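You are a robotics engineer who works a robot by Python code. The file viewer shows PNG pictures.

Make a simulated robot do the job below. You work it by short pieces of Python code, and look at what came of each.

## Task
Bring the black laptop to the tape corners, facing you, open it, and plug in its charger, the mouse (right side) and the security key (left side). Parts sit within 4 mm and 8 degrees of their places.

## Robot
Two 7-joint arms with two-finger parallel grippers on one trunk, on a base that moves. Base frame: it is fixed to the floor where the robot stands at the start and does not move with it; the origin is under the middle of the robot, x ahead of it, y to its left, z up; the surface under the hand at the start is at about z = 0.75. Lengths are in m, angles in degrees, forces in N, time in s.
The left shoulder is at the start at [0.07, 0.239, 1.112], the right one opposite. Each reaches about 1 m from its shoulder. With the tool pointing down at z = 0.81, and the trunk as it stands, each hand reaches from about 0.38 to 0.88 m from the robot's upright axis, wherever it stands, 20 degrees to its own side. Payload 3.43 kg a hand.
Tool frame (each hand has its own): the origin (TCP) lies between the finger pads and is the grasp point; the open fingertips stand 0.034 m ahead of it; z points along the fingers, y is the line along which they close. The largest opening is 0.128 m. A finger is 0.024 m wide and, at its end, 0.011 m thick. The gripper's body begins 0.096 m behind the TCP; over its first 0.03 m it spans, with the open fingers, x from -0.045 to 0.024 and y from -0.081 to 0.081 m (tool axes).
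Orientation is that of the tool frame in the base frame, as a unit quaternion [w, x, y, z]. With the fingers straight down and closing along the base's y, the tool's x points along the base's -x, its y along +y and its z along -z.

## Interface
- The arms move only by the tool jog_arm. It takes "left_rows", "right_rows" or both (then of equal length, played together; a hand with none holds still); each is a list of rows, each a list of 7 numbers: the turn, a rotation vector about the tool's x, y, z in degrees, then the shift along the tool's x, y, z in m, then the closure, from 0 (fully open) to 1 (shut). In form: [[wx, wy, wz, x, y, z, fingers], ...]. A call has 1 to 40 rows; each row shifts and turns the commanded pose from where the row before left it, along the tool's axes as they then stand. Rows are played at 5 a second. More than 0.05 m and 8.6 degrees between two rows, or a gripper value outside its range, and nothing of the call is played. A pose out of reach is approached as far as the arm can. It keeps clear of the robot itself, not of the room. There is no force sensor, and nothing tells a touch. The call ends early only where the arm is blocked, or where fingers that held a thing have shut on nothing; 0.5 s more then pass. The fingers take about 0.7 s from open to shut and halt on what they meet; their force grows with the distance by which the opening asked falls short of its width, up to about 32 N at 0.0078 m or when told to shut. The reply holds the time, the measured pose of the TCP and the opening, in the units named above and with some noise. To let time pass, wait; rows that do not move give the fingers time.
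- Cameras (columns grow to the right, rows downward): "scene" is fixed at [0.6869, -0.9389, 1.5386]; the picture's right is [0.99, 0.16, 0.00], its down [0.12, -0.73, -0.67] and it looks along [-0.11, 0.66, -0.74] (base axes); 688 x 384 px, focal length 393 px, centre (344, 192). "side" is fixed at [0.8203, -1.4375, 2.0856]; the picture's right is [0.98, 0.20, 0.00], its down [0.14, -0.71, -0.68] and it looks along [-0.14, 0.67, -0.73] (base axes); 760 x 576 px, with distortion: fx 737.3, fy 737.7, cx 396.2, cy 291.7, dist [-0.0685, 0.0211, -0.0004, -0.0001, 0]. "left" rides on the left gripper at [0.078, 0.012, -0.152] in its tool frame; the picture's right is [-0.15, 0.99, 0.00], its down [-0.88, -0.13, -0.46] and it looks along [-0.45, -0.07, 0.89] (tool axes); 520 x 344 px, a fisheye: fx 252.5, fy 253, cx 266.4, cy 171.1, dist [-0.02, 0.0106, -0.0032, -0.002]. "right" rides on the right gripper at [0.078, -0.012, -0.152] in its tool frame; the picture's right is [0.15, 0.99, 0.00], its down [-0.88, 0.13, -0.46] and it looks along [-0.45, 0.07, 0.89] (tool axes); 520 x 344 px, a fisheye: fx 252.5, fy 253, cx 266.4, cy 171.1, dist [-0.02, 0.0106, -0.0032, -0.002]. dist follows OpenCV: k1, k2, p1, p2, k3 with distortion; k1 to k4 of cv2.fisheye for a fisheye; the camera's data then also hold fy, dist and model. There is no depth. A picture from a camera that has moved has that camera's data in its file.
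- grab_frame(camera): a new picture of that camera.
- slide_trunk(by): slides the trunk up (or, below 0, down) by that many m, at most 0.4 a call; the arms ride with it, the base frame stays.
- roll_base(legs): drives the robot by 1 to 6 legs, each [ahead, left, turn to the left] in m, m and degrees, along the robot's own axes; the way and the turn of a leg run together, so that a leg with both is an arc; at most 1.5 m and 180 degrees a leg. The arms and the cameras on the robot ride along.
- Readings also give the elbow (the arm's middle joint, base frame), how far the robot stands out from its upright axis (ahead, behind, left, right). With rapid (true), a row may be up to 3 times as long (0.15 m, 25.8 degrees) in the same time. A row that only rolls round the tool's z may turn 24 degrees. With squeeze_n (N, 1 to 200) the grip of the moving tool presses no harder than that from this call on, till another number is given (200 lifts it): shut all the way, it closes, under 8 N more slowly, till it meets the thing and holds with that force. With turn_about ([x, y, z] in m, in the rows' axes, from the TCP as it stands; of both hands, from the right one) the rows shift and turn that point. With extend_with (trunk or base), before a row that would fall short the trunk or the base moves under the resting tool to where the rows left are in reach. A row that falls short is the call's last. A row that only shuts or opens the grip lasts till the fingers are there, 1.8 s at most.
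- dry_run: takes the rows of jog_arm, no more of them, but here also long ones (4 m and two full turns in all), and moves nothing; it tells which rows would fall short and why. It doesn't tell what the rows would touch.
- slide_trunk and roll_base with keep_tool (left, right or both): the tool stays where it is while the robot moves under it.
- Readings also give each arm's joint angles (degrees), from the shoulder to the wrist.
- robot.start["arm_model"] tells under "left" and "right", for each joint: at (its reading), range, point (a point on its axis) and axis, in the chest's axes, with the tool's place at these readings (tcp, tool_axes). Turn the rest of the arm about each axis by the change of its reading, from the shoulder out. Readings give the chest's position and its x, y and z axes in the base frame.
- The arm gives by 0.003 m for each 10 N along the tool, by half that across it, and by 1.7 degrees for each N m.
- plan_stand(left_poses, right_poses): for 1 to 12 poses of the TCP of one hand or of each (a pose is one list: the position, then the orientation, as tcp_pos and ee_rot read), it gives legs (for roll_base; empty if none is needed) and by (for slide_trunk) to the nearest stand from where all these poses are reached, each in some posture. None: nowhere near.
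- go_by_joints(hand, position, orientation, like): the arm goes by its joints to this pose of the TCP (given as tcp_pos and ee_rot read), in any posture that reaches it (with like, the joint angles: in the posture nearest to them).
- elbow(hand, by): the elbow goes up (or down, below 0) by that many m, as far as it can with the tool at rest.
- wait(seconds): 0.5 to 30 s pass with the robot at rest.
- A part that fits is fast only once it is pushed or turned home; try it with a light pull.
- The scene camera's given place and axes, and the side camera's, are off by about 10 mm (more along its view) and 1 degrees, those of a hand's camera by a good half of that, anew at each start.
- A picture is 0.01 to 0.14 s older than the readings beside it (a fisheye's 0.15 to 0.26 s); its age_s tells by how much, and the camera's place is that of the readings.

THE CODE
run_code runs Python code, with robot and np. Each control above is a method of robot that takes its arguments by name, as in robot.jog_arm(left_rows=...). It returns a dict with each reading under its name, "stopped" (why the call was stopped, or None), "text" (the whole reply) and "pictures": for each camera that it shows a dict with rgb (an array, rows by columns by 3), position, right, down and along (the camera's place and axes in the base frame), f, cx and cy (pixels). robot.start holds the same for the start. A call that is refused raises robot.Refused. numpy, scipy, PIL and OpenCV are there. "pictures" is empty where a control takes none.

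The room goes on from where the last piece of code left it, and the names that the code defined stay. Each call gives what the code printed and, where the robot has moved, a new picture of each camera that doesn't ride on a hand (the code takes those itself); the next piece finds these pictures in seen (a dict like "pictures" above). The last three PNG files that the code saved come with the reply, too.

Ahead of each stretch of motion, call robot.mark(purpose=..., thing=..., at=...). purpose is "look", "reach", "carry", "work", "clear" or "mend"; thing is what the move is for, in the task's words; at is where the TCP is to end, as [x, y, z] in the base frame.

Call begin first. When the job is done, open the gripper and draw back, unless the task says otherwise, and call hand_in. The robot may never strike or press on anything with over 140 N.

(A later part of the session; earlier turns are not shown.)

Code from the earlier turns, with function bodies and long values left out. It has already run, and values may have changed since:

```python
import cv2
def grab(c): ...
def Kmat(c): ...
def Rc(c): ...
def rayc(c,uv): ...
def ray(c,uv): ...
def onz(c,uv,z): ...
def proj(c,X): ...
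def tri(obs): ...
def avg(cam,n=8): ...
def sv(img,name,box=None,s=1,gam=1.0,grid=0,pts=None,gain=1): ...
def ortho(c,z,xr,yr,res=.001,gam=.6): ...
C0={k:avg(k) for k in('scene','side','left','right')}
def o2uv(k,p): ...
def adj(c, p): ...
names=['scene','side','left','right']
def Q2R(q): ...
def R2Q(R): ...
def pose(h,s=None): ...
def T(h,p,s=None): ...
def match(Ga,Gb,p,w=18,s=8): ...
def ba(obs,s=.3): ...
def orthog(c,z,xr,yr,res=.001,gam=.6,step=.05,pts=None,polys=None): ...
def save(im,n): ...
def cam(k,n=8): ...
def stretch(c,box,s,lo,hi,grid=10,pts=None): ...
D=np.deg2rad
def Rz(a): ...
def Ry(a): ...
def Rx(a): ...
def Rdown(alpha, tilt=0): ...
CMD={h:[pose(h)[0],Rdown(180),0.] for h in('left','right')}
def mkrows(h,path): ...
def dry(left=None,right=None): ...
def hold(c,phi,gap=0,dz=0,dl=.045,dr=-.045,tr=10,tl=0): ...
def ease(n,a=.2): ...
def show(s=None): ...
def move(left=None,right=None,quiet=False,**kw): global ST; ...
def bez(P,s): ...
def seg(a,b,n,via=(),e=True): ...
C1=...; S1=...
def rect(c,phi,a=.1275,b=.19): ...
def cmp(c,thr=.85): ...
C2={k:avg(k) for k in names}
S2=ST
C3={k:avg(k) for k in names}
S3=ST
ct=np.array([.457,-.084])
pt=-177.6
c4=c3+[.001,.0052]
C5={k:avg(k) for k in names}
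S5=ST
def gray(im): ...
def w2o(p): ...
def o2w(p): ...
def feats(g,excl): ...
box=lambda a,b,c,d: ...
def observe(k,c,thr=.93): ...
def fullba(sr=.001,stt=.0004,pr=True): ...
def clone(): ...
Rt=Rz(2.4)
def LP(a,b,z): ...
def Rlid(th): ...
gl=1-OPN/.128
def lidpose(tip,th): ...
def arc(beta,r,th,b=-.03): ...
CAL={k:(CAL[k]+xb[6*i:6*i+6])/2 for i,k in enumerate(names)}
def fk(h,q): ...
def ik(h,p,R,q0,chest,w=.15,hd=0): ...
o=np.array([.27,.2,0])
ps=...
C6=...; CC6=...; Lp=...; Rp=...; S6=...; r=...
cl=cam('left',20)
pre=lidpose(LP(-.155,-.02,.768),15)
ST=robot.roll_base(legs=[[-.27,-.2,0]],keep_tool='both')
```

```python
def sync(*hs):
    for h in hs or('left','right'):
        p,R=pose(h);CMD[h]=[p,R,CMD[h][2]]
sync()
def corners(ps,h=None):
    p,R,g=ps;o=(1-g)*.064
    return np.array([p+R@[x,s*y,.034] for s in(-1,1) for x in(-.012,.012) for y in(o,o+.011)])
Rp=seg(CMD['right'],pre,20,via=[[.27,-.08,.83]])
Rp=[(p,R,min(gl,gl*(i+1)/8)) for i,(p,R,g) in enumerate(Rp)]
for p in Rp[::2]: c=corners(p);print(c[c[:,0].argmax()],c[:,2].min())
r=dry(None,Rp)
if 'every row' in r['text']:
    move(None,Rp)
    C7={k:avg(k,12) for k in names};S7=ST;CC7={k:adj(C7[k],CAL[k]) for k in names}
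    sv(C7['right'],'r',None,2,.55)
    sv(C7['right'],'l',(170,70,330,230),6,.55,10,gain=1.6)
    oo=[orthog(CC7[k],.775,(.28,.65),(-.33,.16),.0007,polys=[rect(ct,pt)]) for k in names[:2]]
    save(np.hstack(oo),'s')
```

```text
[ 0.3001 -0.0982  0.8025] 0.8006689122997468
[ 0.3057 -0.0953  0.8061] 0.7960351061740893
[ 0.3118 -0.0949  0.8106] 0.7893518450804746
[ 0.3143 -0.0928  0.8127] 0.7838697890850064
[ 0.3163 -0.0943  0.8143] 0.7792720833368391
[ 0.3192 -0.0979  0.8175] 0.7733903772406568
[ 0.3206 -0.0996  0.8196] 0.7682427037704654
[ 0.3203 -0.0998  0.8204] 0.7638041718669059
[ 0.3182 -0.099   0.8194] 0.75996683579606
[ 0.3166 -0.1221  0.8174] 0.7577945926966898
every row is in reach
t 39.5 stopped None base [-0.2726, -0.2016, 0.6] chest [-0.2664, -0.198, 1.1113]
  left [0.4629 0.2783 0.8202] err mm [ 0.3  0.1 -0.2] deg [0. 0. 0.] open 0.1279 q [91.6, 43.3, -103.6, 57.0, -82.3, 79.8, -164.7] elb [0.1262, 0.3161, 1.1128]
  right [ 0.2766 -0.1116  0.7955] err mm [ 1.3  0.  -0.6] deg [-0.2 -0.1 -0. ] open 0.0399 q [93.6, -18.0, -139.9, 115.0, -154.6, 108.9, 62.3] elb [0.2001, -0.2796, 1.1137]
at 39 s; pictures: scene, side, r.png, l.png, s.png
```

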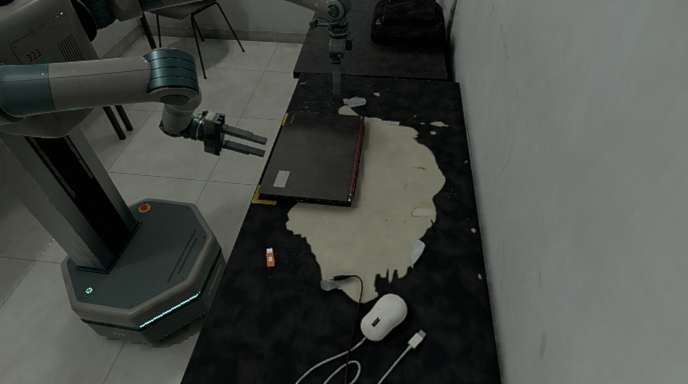

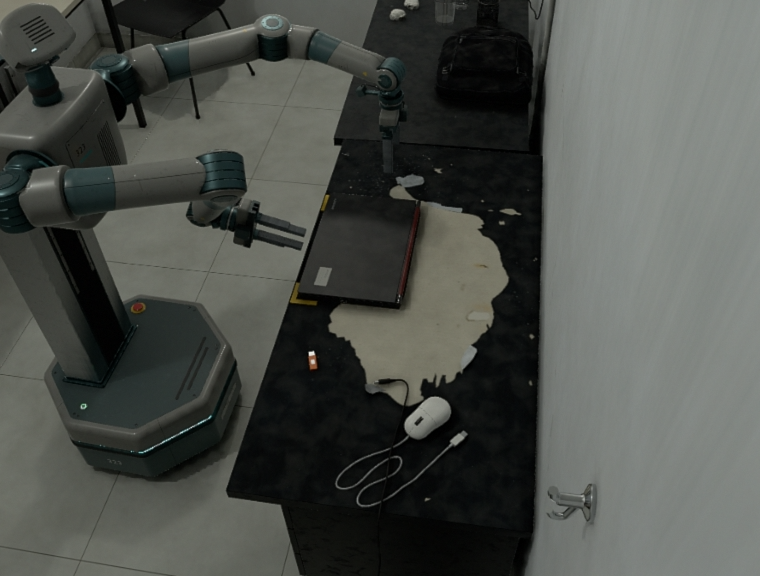

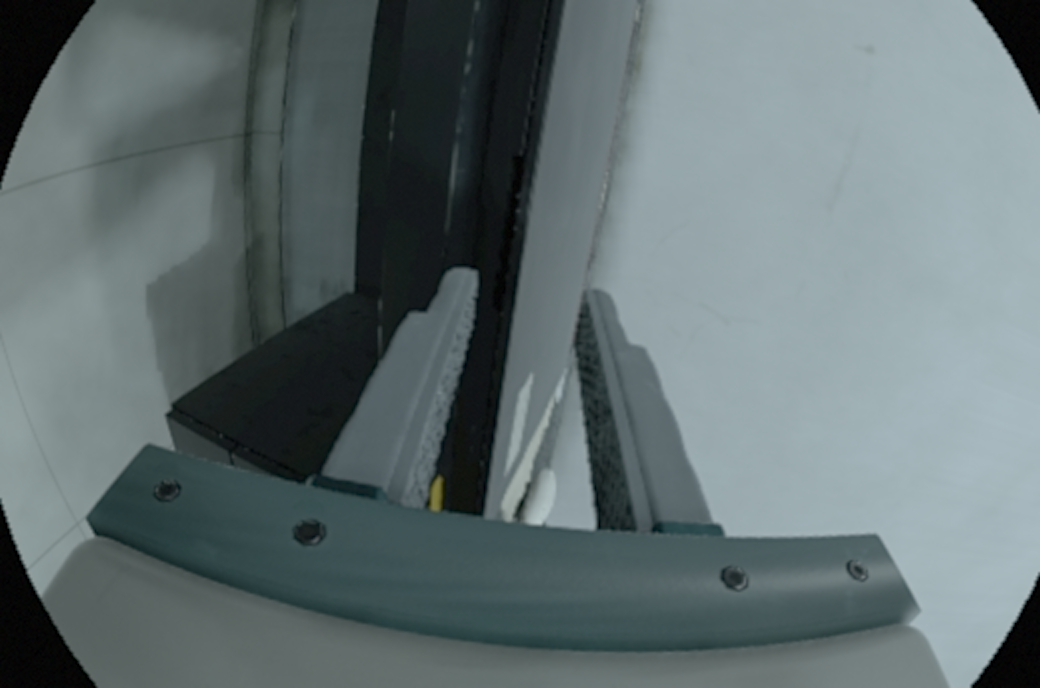

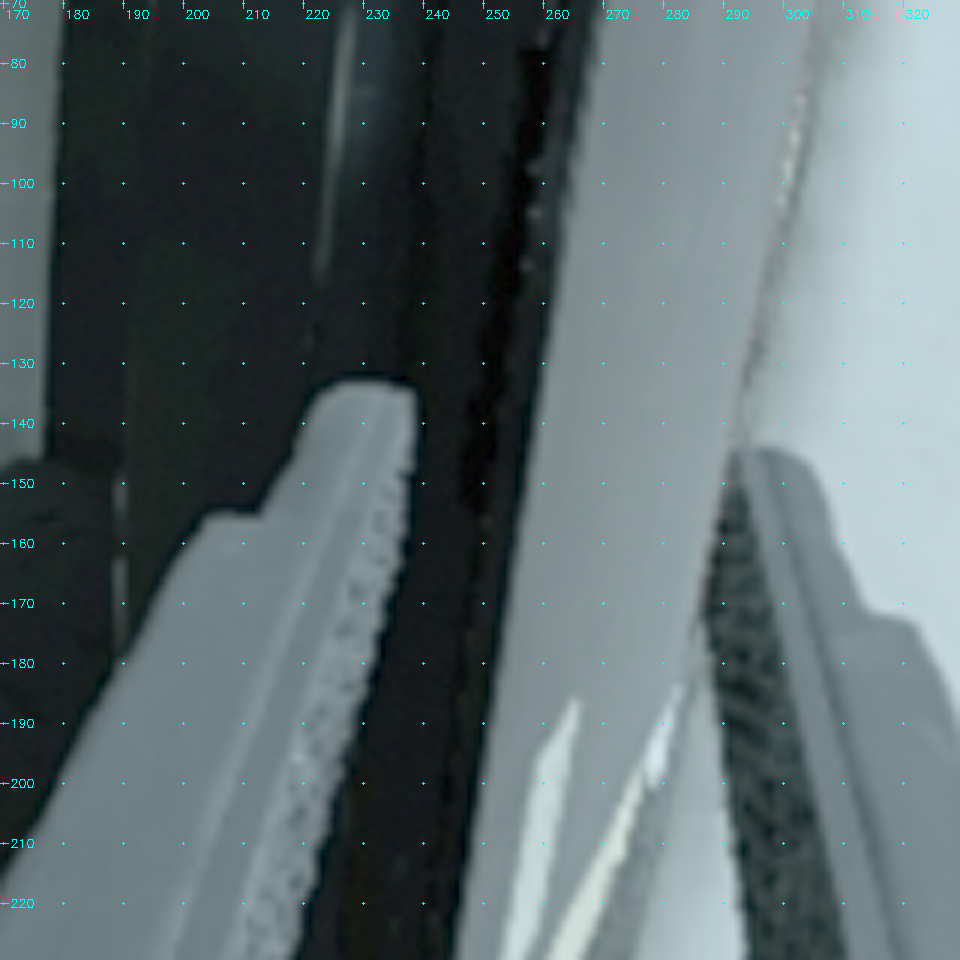

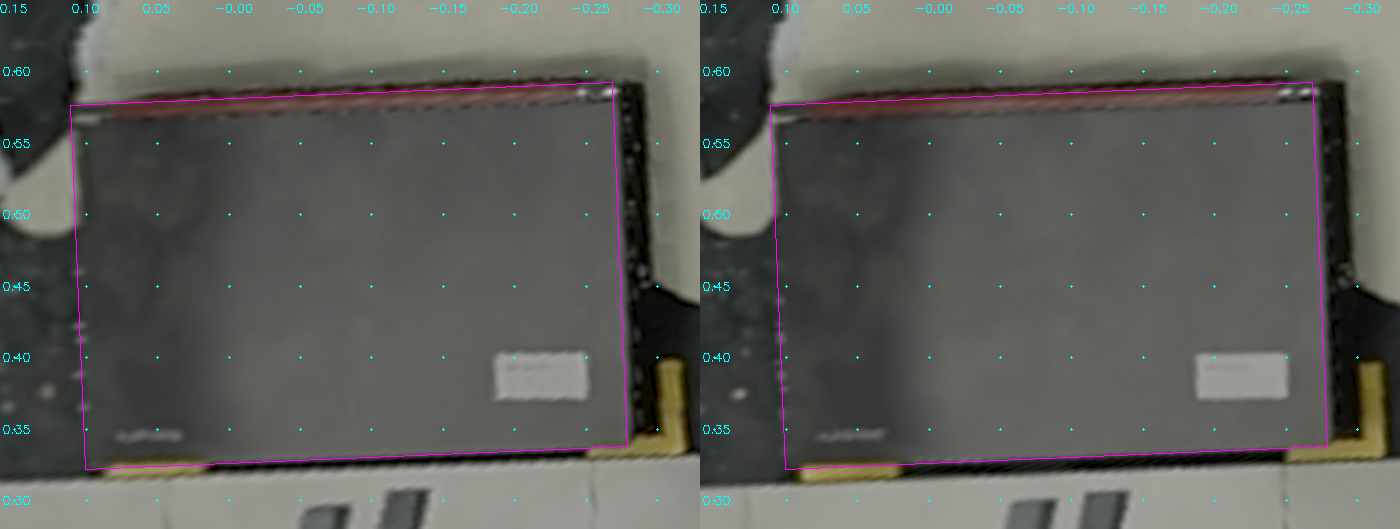

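```python
def plane(c,o,u,v,ur,vr,res,lo=0,hi=255,gam=1,su=.01,svv=.005,pts=None,raw=False):
    us=np.arange(ur[0],ur[1],res);vs=np.arange(vr[1],vr[0],-res);V,U=np.meshgrid(vs,us,indexing='ij')
    X=np.array(o)+U[...,None]*np.array(u)+V[...,None]*np.array(v)
    uv=proj(c,X.reshape(-1,3)).reshape(U.shape+(2,)).astype(np.float32)
    im=cv2.remap(np.array(c['rgb'],np.float32),uv[...,0],uv[...,1],cv2.INTER_CUBIC)
    if raw: return im,us,vs
    im=np.ascontiguousarray((255*np.clip((im-lo)/(hi-lo),0,1)**gam).astype(np.uint8))
    P=lambda a,b:(int(round((a-ur[0])/res)),int(round((vr[1]-b)/res)))
    for a in np.arange(np.ceil(ur[0]/su)*su,ur[1],su):
        cv2.putText(im,'%d'%round(a*1e3),(P(a,0)[0]-8,10),0,.35,(0,255,255))
        for b in np.arange(np.ceil(vr[0]/svv)*svv,vr[1],svv): cv2.circle(im,P(a,b),1,(0,255,255),-1)
    for b in np.arange(np.ceil(vr[0]/svv)*svv,vr[1],svv): cv2.putText(im,'%d'%round(b*1e3),(0,P(0,b)[1]+4),0,.35,(0,255,255))
    for p in(pts if pts is not None else []): cv2.drawMarker(im,P(*p),(255,0,255),cv2.MARKER_CROSS,9,1)
    return im
cr=cam('right',40)
a=plane(cr,LP(-.1275,0,0),-Rt[:,1],[0,0,1],(-.08,.22),(.735,.79),.00025,0,22,su=.02)
b=plane(cr,LP(-.1275,0,0),-Rt[:,1],[0,0,1],(-.06,.06),(.735,.79),.0001,0,22)
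save(np.vstack([a[:,:1200],b[:,:1200]]),'l')
im,us,vs=plane(cr,LP(-.1275,0,0),-Rt[:,1],[0,0,1],(-.06,.06),(.74,.78),.0005,raw=True)
for i in range(0,len(vs)): print('%.1f %.1f %.1f'%(vs[i]*1e3,im[i,5:40].mean(),im[i,70:120].mean()),end=' | ')
print(proj(cr,[T('right',[.012,-.02,.034]),T('right',[.012,.02,.034]),T('right',[.012,-.031,.034])]),cr['position'])
```

```text
780.0 50.0 51.9 | 779.5 49.5 51.7 | 779.0 49.0 51.5 | 778.5 48.6 51.4 | 778.0 48.3 51.3 | 777.5 48.0 51.1 | 777.0 47.8 50.9 | 776.5 48.1 50.8 | 776.0 48.5 50.7 | 775.5 48.0 49.7 | 775.0 44.2 45.9 | 774.5 37.1 39.0 | 774.0 28.8 30.8 | 773.5 20.8 23.0 | 773.0 14.1 15.6 | 772.5 8.6 9.8 | 772.0 6.0 7.0 | 771.5 5.6 6.5 | 771.0 5.6 7.0 | 770.5 5.4 7.3 | 770.0 4.8 7.3 | 769.5 3.9 6.5 | 769.0 2.8 5.0 | 768.5 2.1 3.2 | 768.0 2.3 1.6 | 767.5 4.1 0.7 | 767.0 6.4 0.4 | 766.5 6.8 0.2 | 766.0 5.5 0.3 | 765.5 4.0 0.5 | 765.0 3.3 0.8 | 764.5 3.3 1.3 | 764.0 3.3 1.7 | 763.5 3.3 2.3 | 763.0 3.4 2.8 | 762.5 3.5 3.0 | 762.0 3.5 2.9 | 761.5 3.4 2.9 | 761.0 3.5 2.9 | 760.5 3.5 2.8 | 760.0 3.6 2.8 | 759.5 3.6 2.8 | 759.0 3.4 2.7 | 758.5 3.4 2.7 | 758.0 3.3 2.7 | 757.5 3.4 2.6 | 757.0 3.4 2.5 | 756.5 3.4 2.4 | 756.0 3.4 2.3 | 755.5 3.3 2.1 | 755.0 3.4 2.0 | 754.5 3.4 1.9 | 754.0 3.4 1.9 | 753.5 3.3 1.8 | 753.0 3.1 1.7 | 752.5 2.6 1.5 | 752.0 2.0 1.3 | 751.5 1.4 1.3 | 751.0 1.1 1.5 | 750.5 1.2 1.8 | 750.0 1.5 2.0 | 749.5 2.1 2.2 | 749.0 2.5 2.3 | 748.5 2.9 2.4 | 748.0 3.1 2.6 | 747.5 3.2 2.8 | 747.0 3.3 3.0 | 746.5 3.4 3.3 | 746.0 3.6 3.7 | 745.5 4.0 4.0 | 745.0 4.5 4.4 | 744.5 5.1 4.7 | 744.0 5.8 5.2 | 743.5 6.5 5.7 | 743.0 7.1 6.2 | 742.5 7.7 6.6 | 742.0 8.1 6.9 | 741.5 8.4 7.1 | 741.0 8.7 7.1 | 740.5 9.0 7.4 | 740.0 9.4 8.8 | [[242.6676 134.7512]
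 [294.8072 142.5414]
 [228.3332 132.7865]] [ 0.1299 -0.0427  0.8235]
at 39 s; pictures: l.png
```

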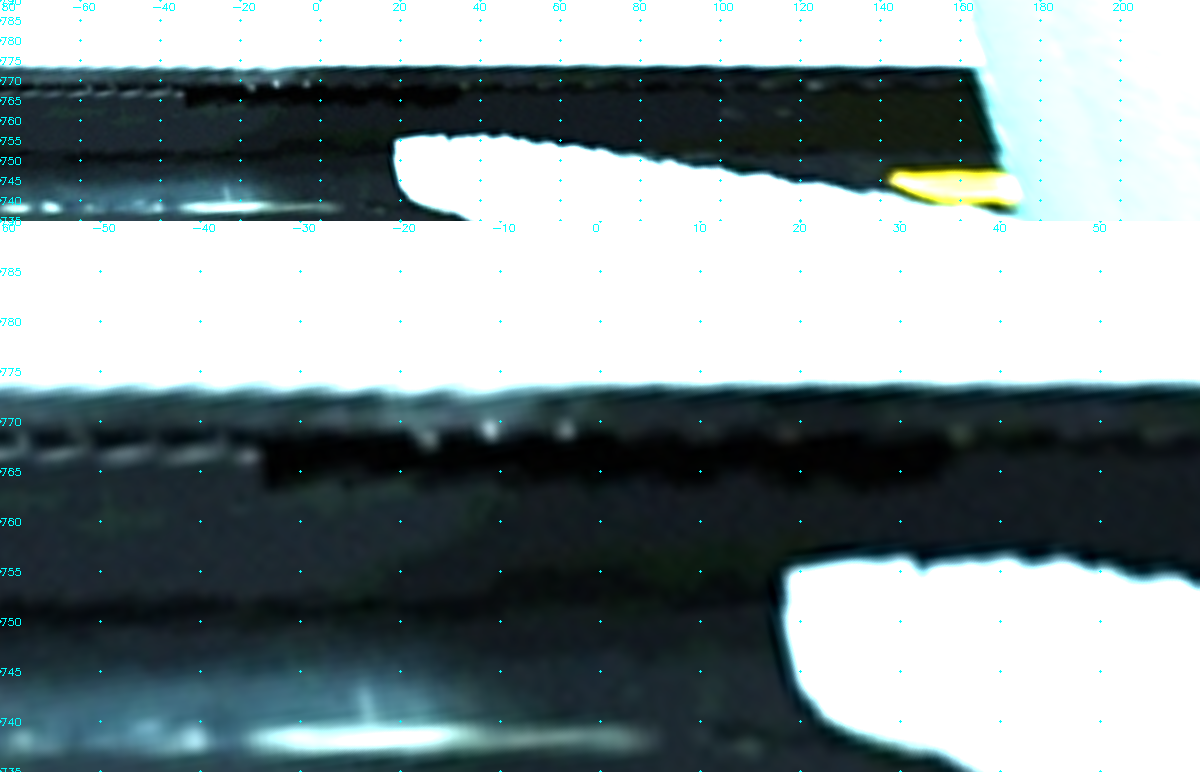

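```python
def toolcam(h,cal=None):
    p,R=pose(h,robot.start);c=dict(C0[h])
    sg=1 if h=='left' else -1
    al=np.array([-.078,-.012*sg,.152+.004]);
    c['position']=np.array([.078,.012*sg,-.152])
    for k in('right','down','along'): c[k]=np.mean([pose(h,S)[1].T@C[h][k] for C,S in[(C0,robot.start),(C1,S1),(C2,S2),(C3,S3),(C5,S5),(C6,S6),(C7,S7)]],0)
    c['position']=np.mean([pose(h,S)[1].T@(C[h]['position']-pose(h,S)[0]) for C,S in[(C0,robot.start),(C1,S1),(C2,S2),(C3,S3),(C5,S5),(C6,S6),(C7,S7)]],0)
    return adj(c,CAL[h] if cal is None else cal)
TC0={h:toolcam(h,np.zeros(6)) for h in('left','right')};print({h:(TC0[h]['position'],Rc(TC0[h])) for h in TC0})
def lines(im,c,segs,box,s,col=(255,0,255)):
    for a,b in segs:
        uv=proj(c,np.linspace(a,b,12));cv2.polylines(im,[np.round(((uv-box[:2]+.5)*s-.5)*16).astype(np.int32)],False,col,1,cv2.LINE_AA,4)
    return im
def fsegs(o):
    S=[]
    for s in(-1,1):
        y=s*o/2
        S+=[([.012,y,-.06],[.012,y,.034]),([-.012,y,-.06],[-.012,y,.034]),([.012,y,.034],[-.012,y,.034]),([.012,y,.034],[.012,y+s*.011,.034])]
    return S
tc=adj(TC0['right'],CAL['right'])
bx=(190,120,330,210);a=lines(sv(cr,None,bx,8,.55,10,gain=1.6),tc,fsegs(.04),bx,8)
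b1=(135,115,205,205);b2=(320,135,390,225)
b=np.hstack([lines(sv(C6['right'],None,q,8,.55,10,gain=1.6),tc,fsegs(.128),q,8) for q in(b1,b2)])
save(np.vstack([a,b]),'l')
```

```text
{'left': (array([ 0.0775,  0.0114, -0.1527]), array([[-0.1472, -0.8803, -0.451 ],
       [ 0.9891, -0.1314, -0.0664],
       [-0.0008, -0.4558,  0.8901]])), 'right': (array([ 0.0772, -0.0118, -0.1514]), array([[ 0.1465, -0.8803, -0.4513],
       [ 0.9892,  0.1303,  0.067 ],
       [-0.0001, -0.4562,  0.8899]]))}
at 39 s; pictures: l.png
```

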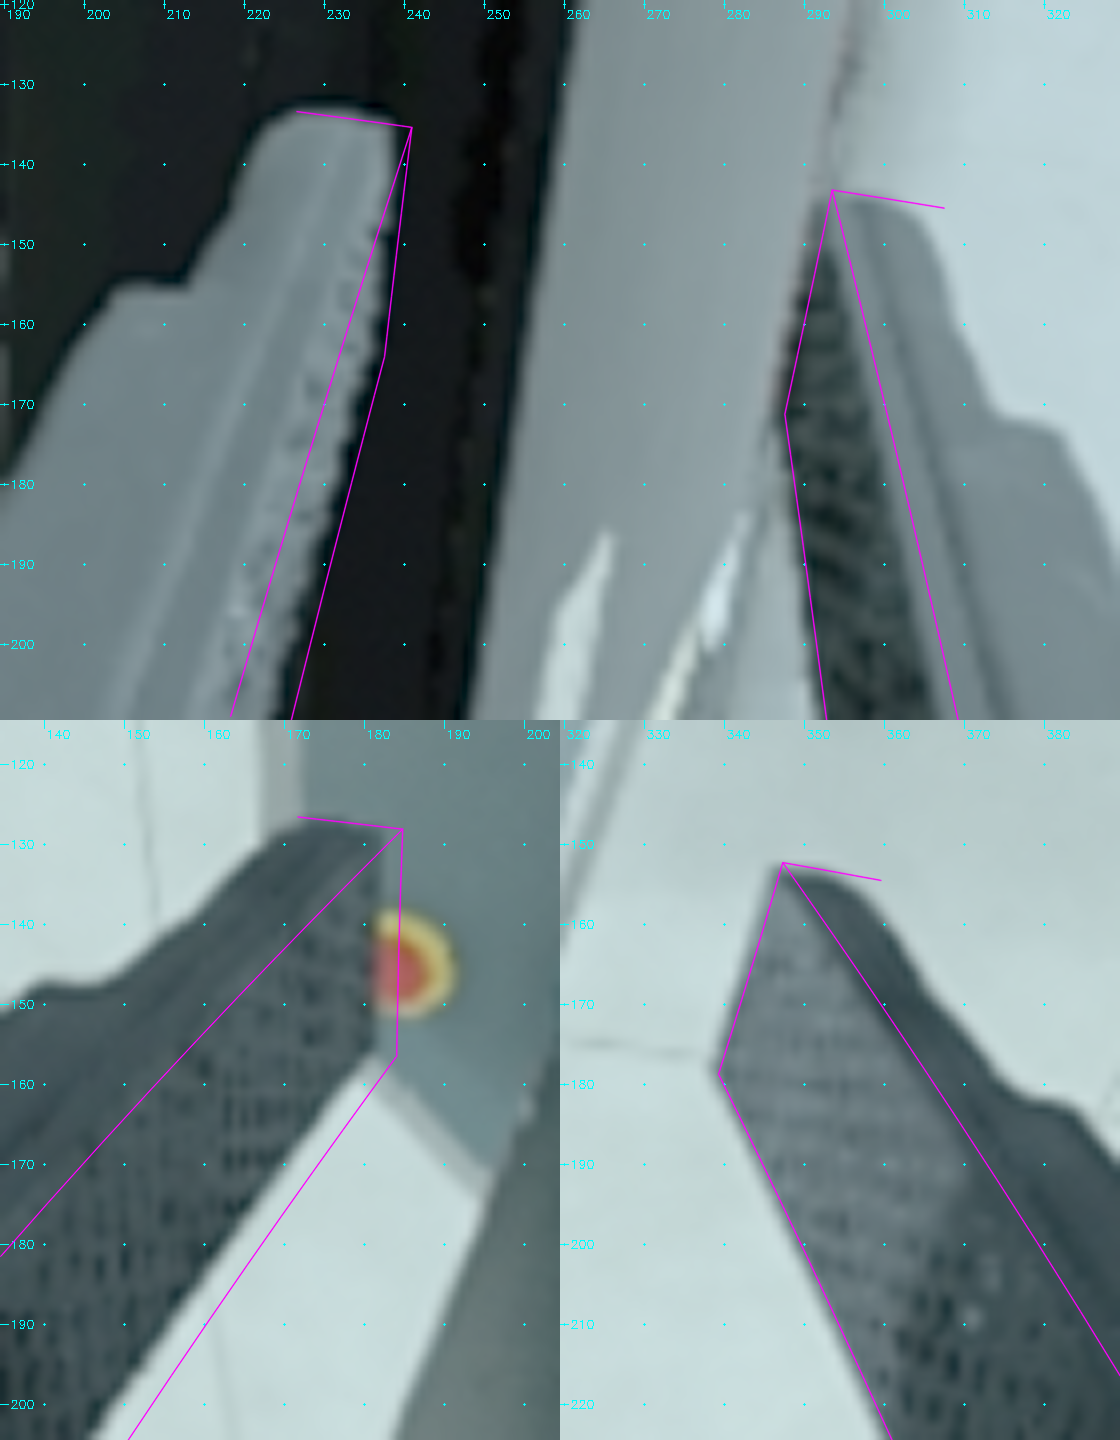

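```python
TCF={'right':adj(TC0['right'],CAL['right']+[0,0,0,.0012,0,0]),'left':adj(TC0['left'],CAL['left'])}
def hcam(h,n=12,img=None,s=None):
    c=dict(TCF[h]);p,R=pose(h,s)
    c['rgb']=avg(h,n)['rgb'] if img is None else img
    c['position']=p+R@c['position']
    for k in('right','down','along'): c[k]=R@c[k]
    c['pose']=(p,R);return c
p1=lidpose(LP(-.1275-.004,0,.769),27)
robot.mark(purpose='reach',thing='laptop lid',at=p1[0].tolist())
move(None,seg(CMD['right'],p1,7))
c8=hcam('right',30);c7=hcam('right',img=cr['rgb'],s=S7)
def toL(X): return np.r_[Rt[:2,:2].T@(np.array(X)[:2]-ct),X[2]]
print('tip',toL(T('right',[0,-.02,.034])))
save(np.vstack([plane(c,LP(-.1275,0,0),-Rt[:,1],[0,0,1],(-.06,.06),(.74,.785),.0001,0,70,.5) for c in(c7,c8)]),'l')
```

```text
t 41.3 stopped None base [-0.2726, -0.2016, 0.6] chest [-0.267, -0.1979, 1.113]
  left [0.4626 0.2782 0.8204] err mm [0. 0. 0.] deg [0. 0. 0.] open 0.1279 q [91.5, 43.3, -103.6, 57.1, -82.3, 79.7, -164.7] elb [0.1262, 0.3161, 1.1128]
  right [ 0.3043 -0.0906  0.8017] err mm [-0.1 -0.2 -0.6] deg [-0.2  0.2 -0.1] open 0.0399 q [95.9, -11.7, -130.3, 111.8, -149.4, 95.0, 50.7] elb [0.2125, -0.3246, 1.1329]
tip [-0.1317 -0.0003  0.7684]
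at 41 s; pictures: scene, side, l.png
```

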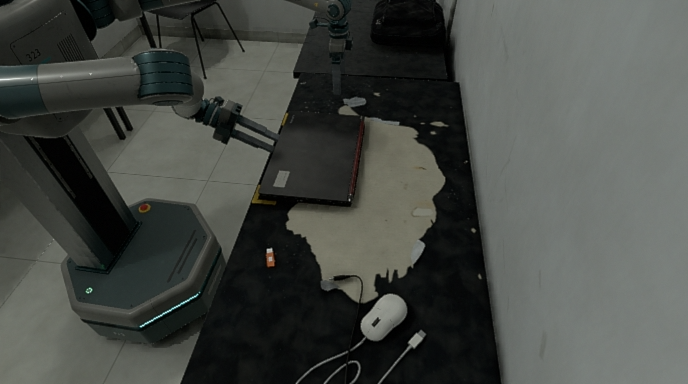

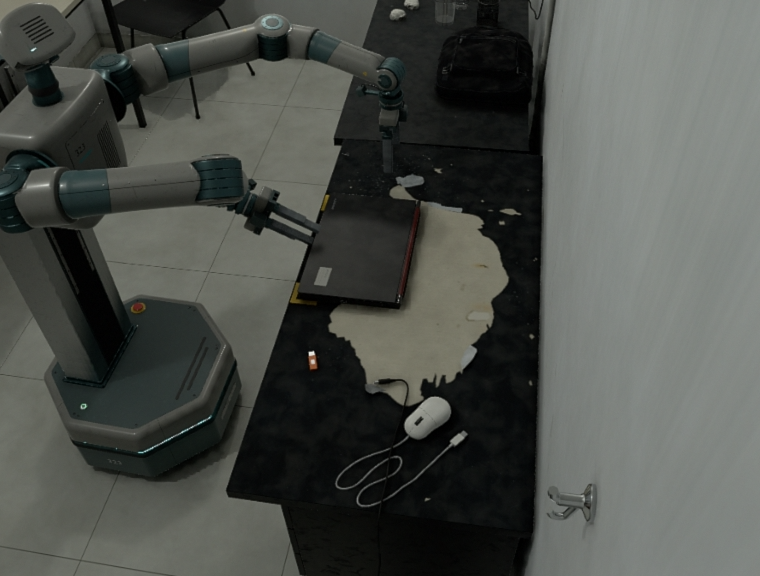

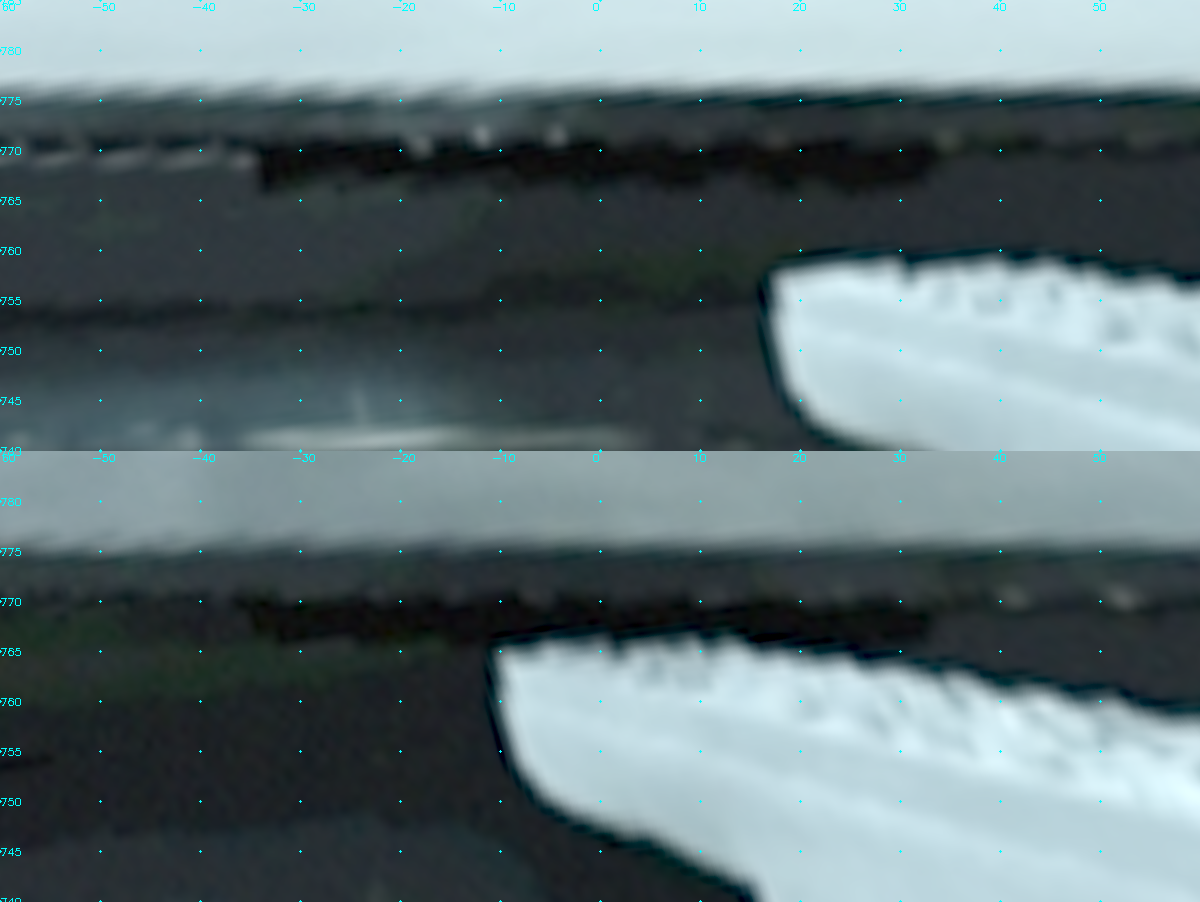

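```python
pts=[(-.129,.7698),(-.1265,.770),(-.125,.770),(-.1243,.7712),(-.1235,.773),(-.1225,.776),(-.121,.780),(-.119,.785),(-.117,.790)]
Rp=[lidpose(LP(a,0,z),27) for a,z in pts]
robot.mark(purpose='work',thing='laptop lid',at=Rp[-1][0].tolist())
move(None,Rp)
c9=hcam('right',12);l9=hcam('left',8)
print('tip',toL(T('right',[0,-.02,.034])))
save(np.vstack([np.rot90(sv(c9,None,(160,0,380,270),3.85,.5,gain=1.5)),sv(l9,None,None,2,.55)]),'l')
```

```text
t 43.7 stopped None base [-0.2726, -0.2016, 0.6] chest [-0.2673, -0.1979, 1.113]
  left [0.4625 0.2782 0.8205] err mm [-0.1  0.   0.1] deg [0. 0. 0.] open 0.1279 q [91.5, 43.3, -103.6, 57.0, -82.3, 79.7, -164.7] elb [0.1262, 0.3161, 1.1128]
  right [ 0.3151 -0.0899  0.8202] err mm [-3.8 -0.1 -3.1] deg [-0.2  0.8 -0.1] open 0.0409 q [98.0, -10.4, -128.4, 111.8, -147.8, 93.0, 48.6] elb [0.2197, -0.3323, 1.1514]
tip [-0.1213 -0.0001  0.7867]
at 44 s; pictures: scene, side, l.png
```

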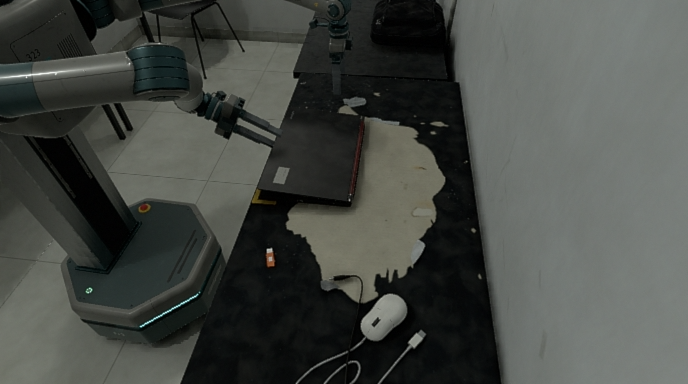

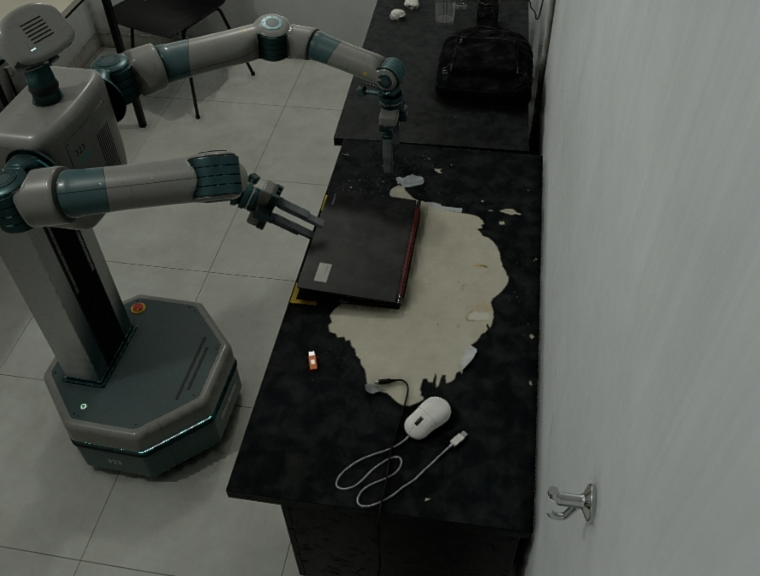

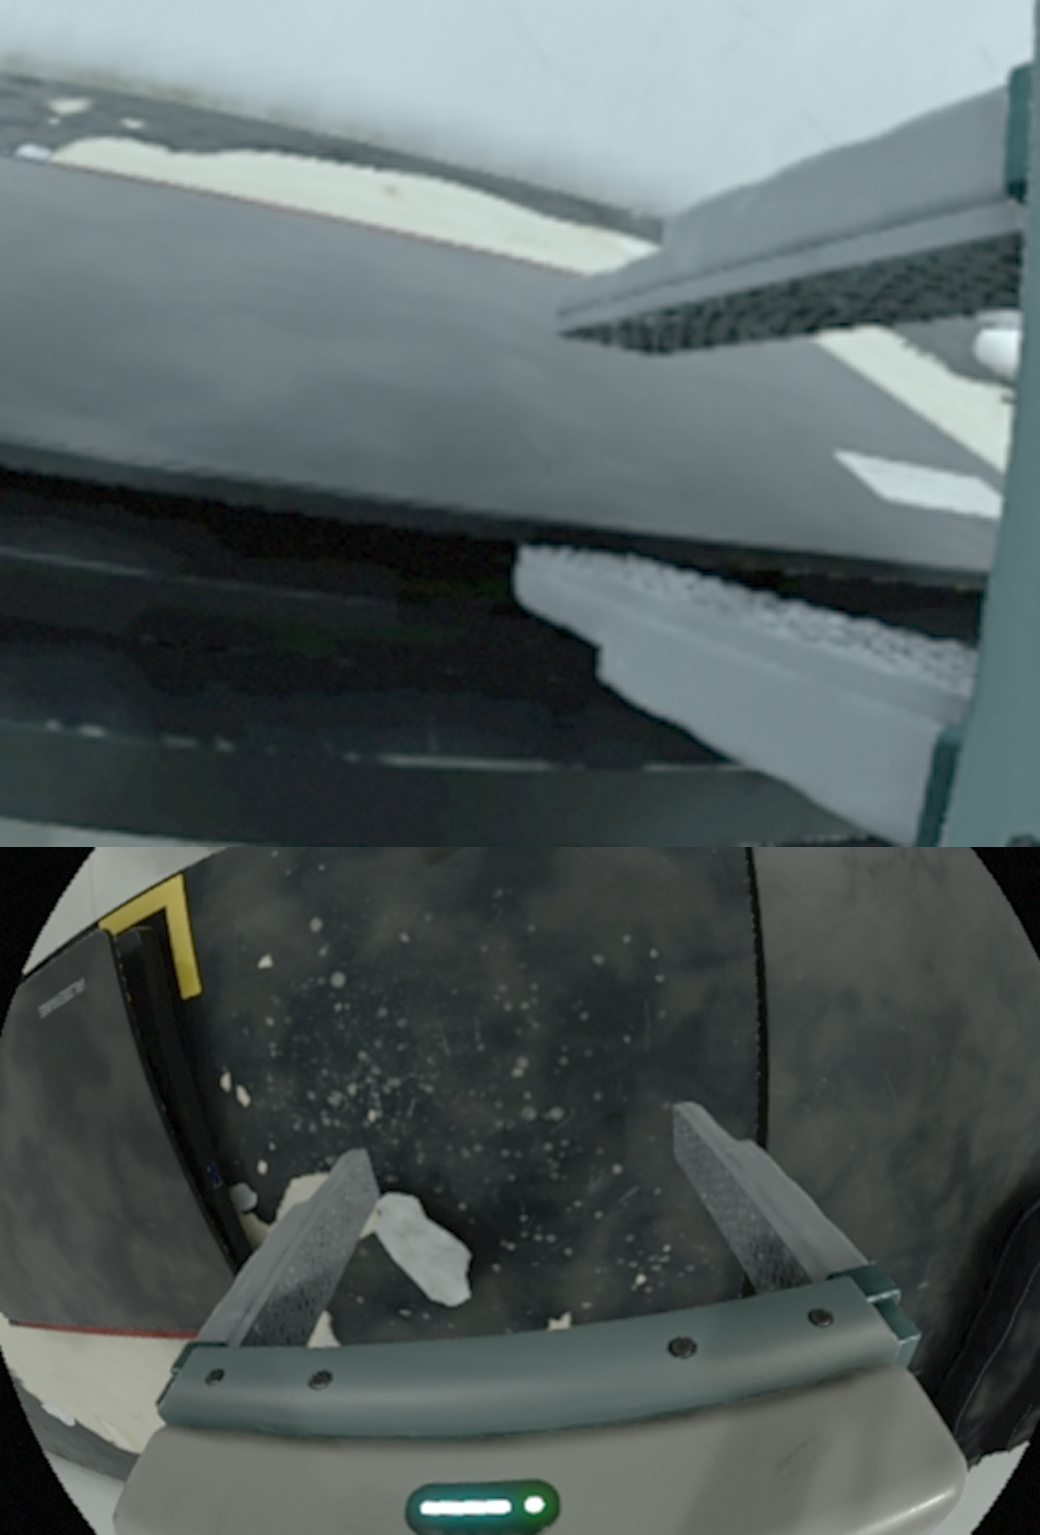

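```python
def arc(beta,r,th,b=0): return lidpose(LP(.125-r*np.cos(D(beta)),b,.771+r*np.sin(D(beta))),th)
Rp=[arc(b,np.interp(b,[4.5,15,38],[.243,.2435,.238]),27) for b in 4.5+55.5*ease(15)]
Rq=[arc(b,.238,27+(b-60)*.15) for b in 60+52*ease(13)]
r=dry(None,Rp+Rq)
robot.mark(purpose='work',thing='laptop lid',at=Rp[-1][0].tolist())
move(None,Rp)
c9=hcam('right',12);l9=hcam('left',8)
print('tip',toL(T('right',[0,-.02,.034])))
save(np.vstack([np.rot90(sv(c9,None,(160,0,380,270),3.85,.5,gain=1.5)),sv(l9,None,None,2,.55)]),'l')
save(np.hstack([sv(cam('scene'),None,(240,30,380,220),4,.55),sv(cam('side'),None,(285,130,425,320),4,.55)]),'s')
```

```text
every row is in reach
t 47.1 stopped None base [-0.2726, -0.2016, 0.6] chest [-0.2659, -0.1971, 1.1117]
  left [0.4626 0.2783 0.8203] err mm [ 0.   0.1 -0.1] deg [0. 0. 0.] open 0.1279 q [91.6, 43.3, -103.6, 57.0, -82.2, 79.8, -164.7] elb [0.1262, 0.3161, 1.1128]
  right [ 0.4408 -0.0852  1.0077] err mm [-1.  -0.6 -2.7] deg [-0.1  0.5 -0.1] open 0.0404 q [114.6, -1.6, -117.7, 99.9, -134.2, 74.9, 26.1] elb [0.1963, -0.3925, 1.2758]
tip [ 0.0047 -0.0006  0.9743]
at 47 s; pictures: scene, side, l.png, s.png
```

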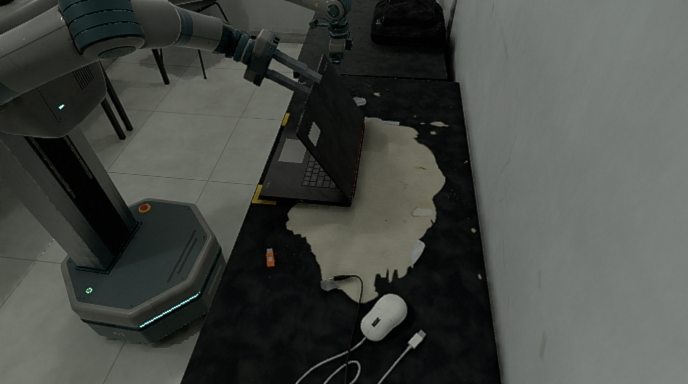

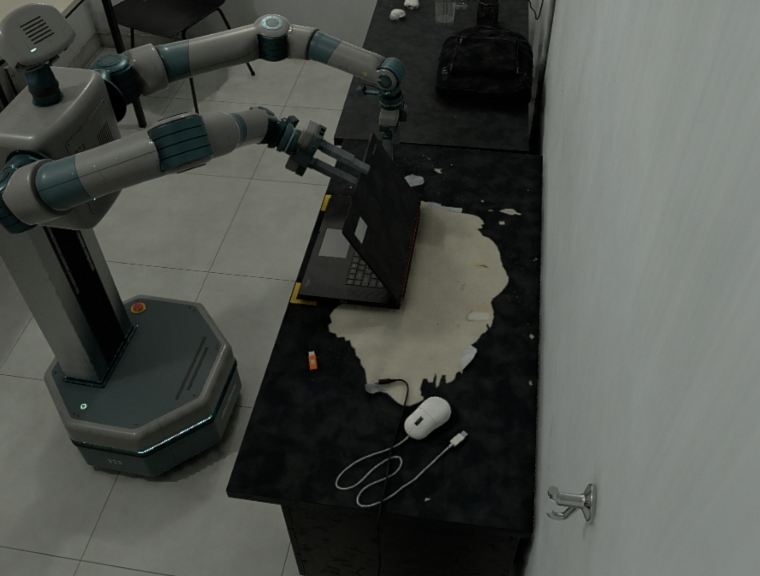

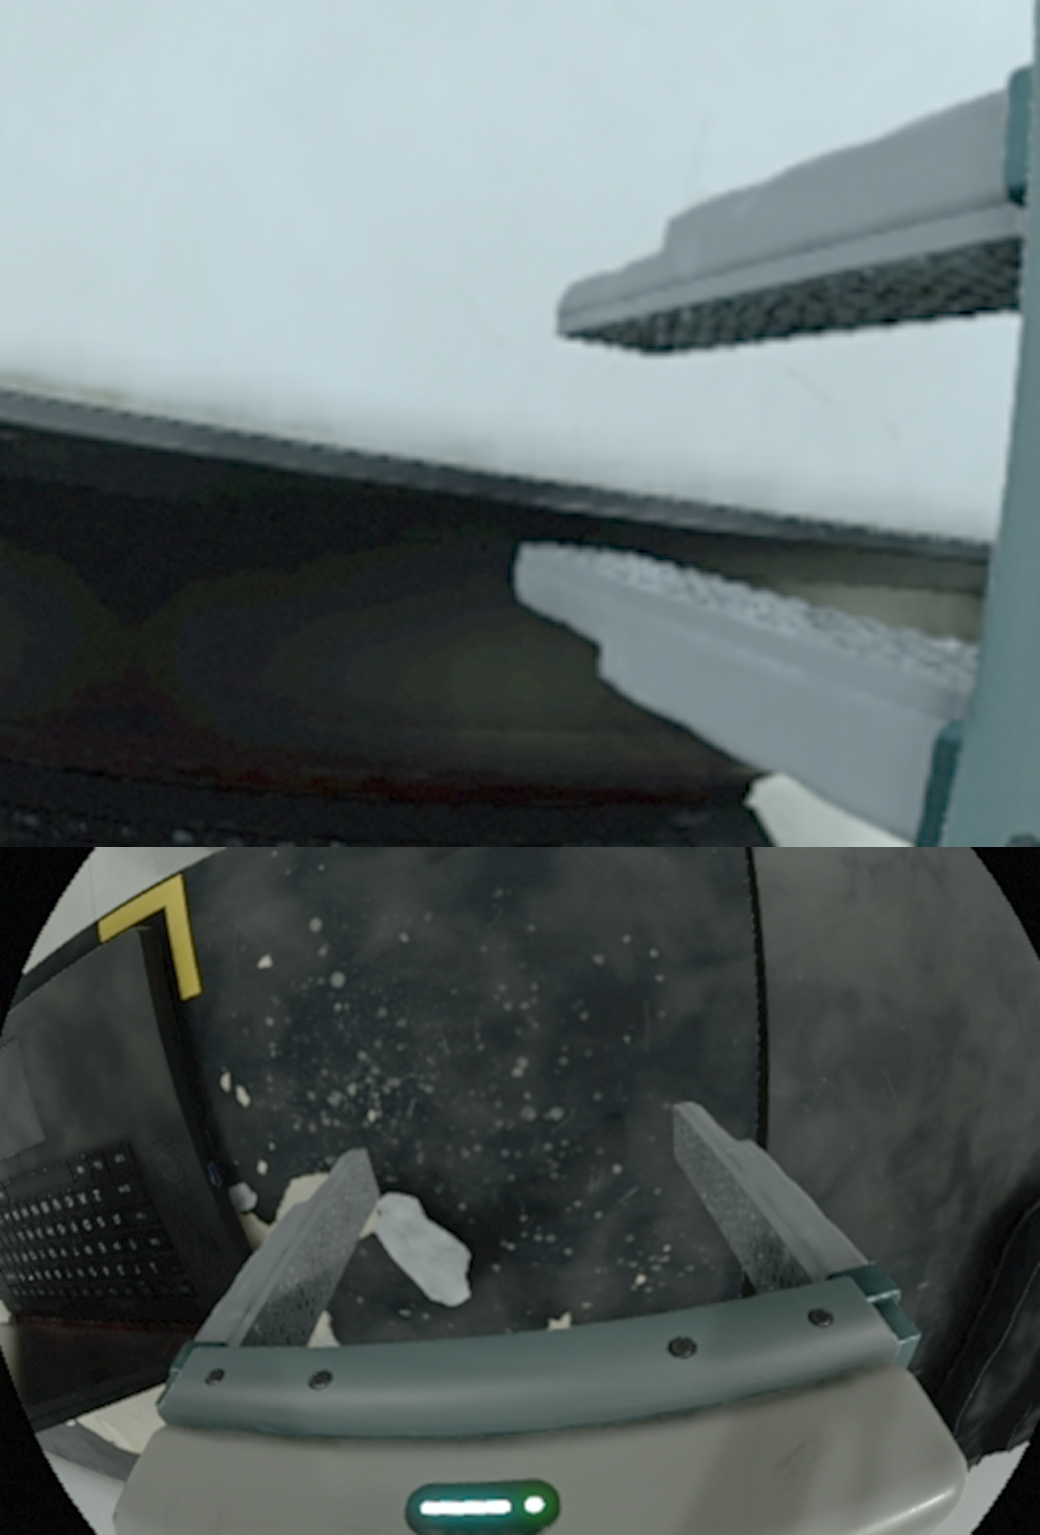

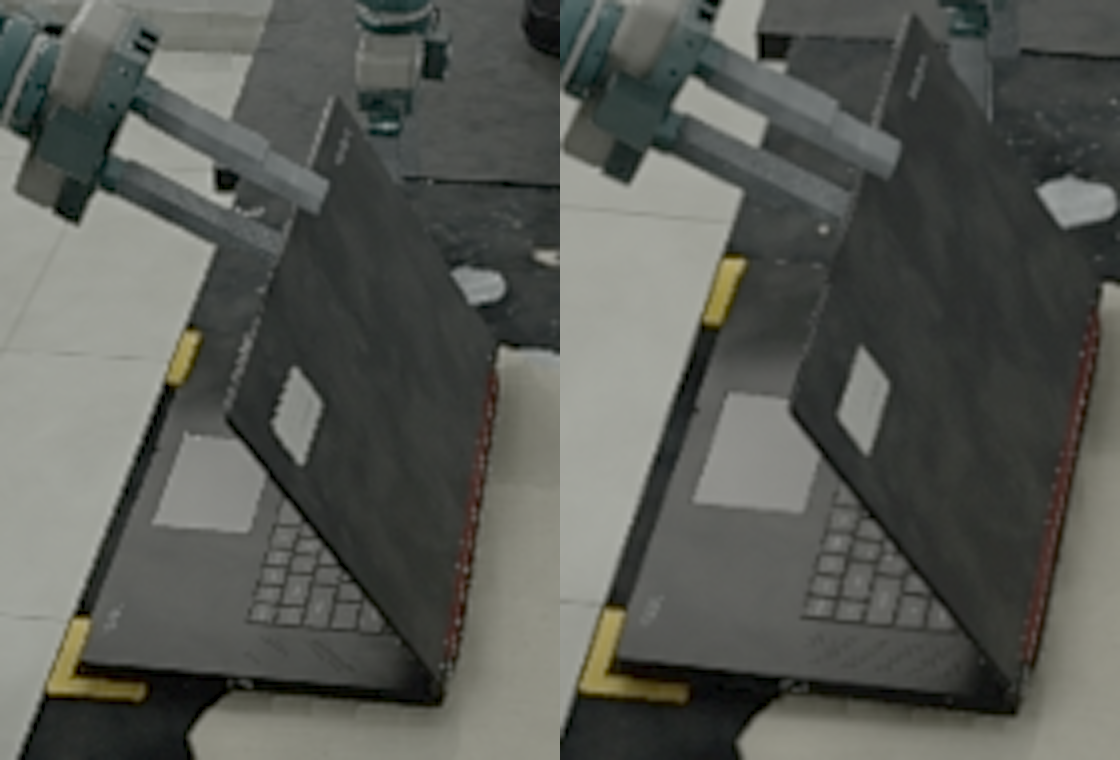

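```python
robot.mark(purpose='work',thing='laptop lid',at=Rq[-1][0].tolist())
move(None,Rq)
c9=hcam('right',6);l9=hcam('left',8)
save(np.vstack([np.rot90(sv(c9,None,(60,0,380,270),3.85,.5,gain=1.5))[300:],sv(l9,None,None,2,.55)]),'l')
C10={k:cam(k,12) for k in names[:2]}
oo=[orthog(C10[k],.769,(.28,.65),(-.33,.16),.0007,polys=[rect(ct,pt)]) for k in names[:2]]
save(np.hstack(oo),'s')
save(np.hstack([orthog(C10[k],.755,(.38,.85),(-.82,-.25),.0008) for k in names[:2]]),'r')
```

```text
t 50.3 stopped None base [-0.2726, -0.2016, 0.6] chest [-0.2674, -0.1977, 1.1127]
  left [0.4627 0.2783 0.8206] err mm [0.1 0.1 0.2] deg [0. 0. 0.] open 0.1279 q [91.7, 43.4, -103.7, 57.3, -82.3, 79.8, -164.6] elb [0.127, 0.3167, 1.1109]
  right [ 0.6557 -0.0751  1.0277] err mm [1.2 0.6 0.2] deg [-0.2 -0.  -0. ] open 0.0398 q [101.8, -12.7, -113.1, 37.1, -111.1, 50.1, -25.0] elb [0.2039, -0.3101, 1.1839]
at 50 s; pictures: scene, side, l.png, s.png, r.png
```

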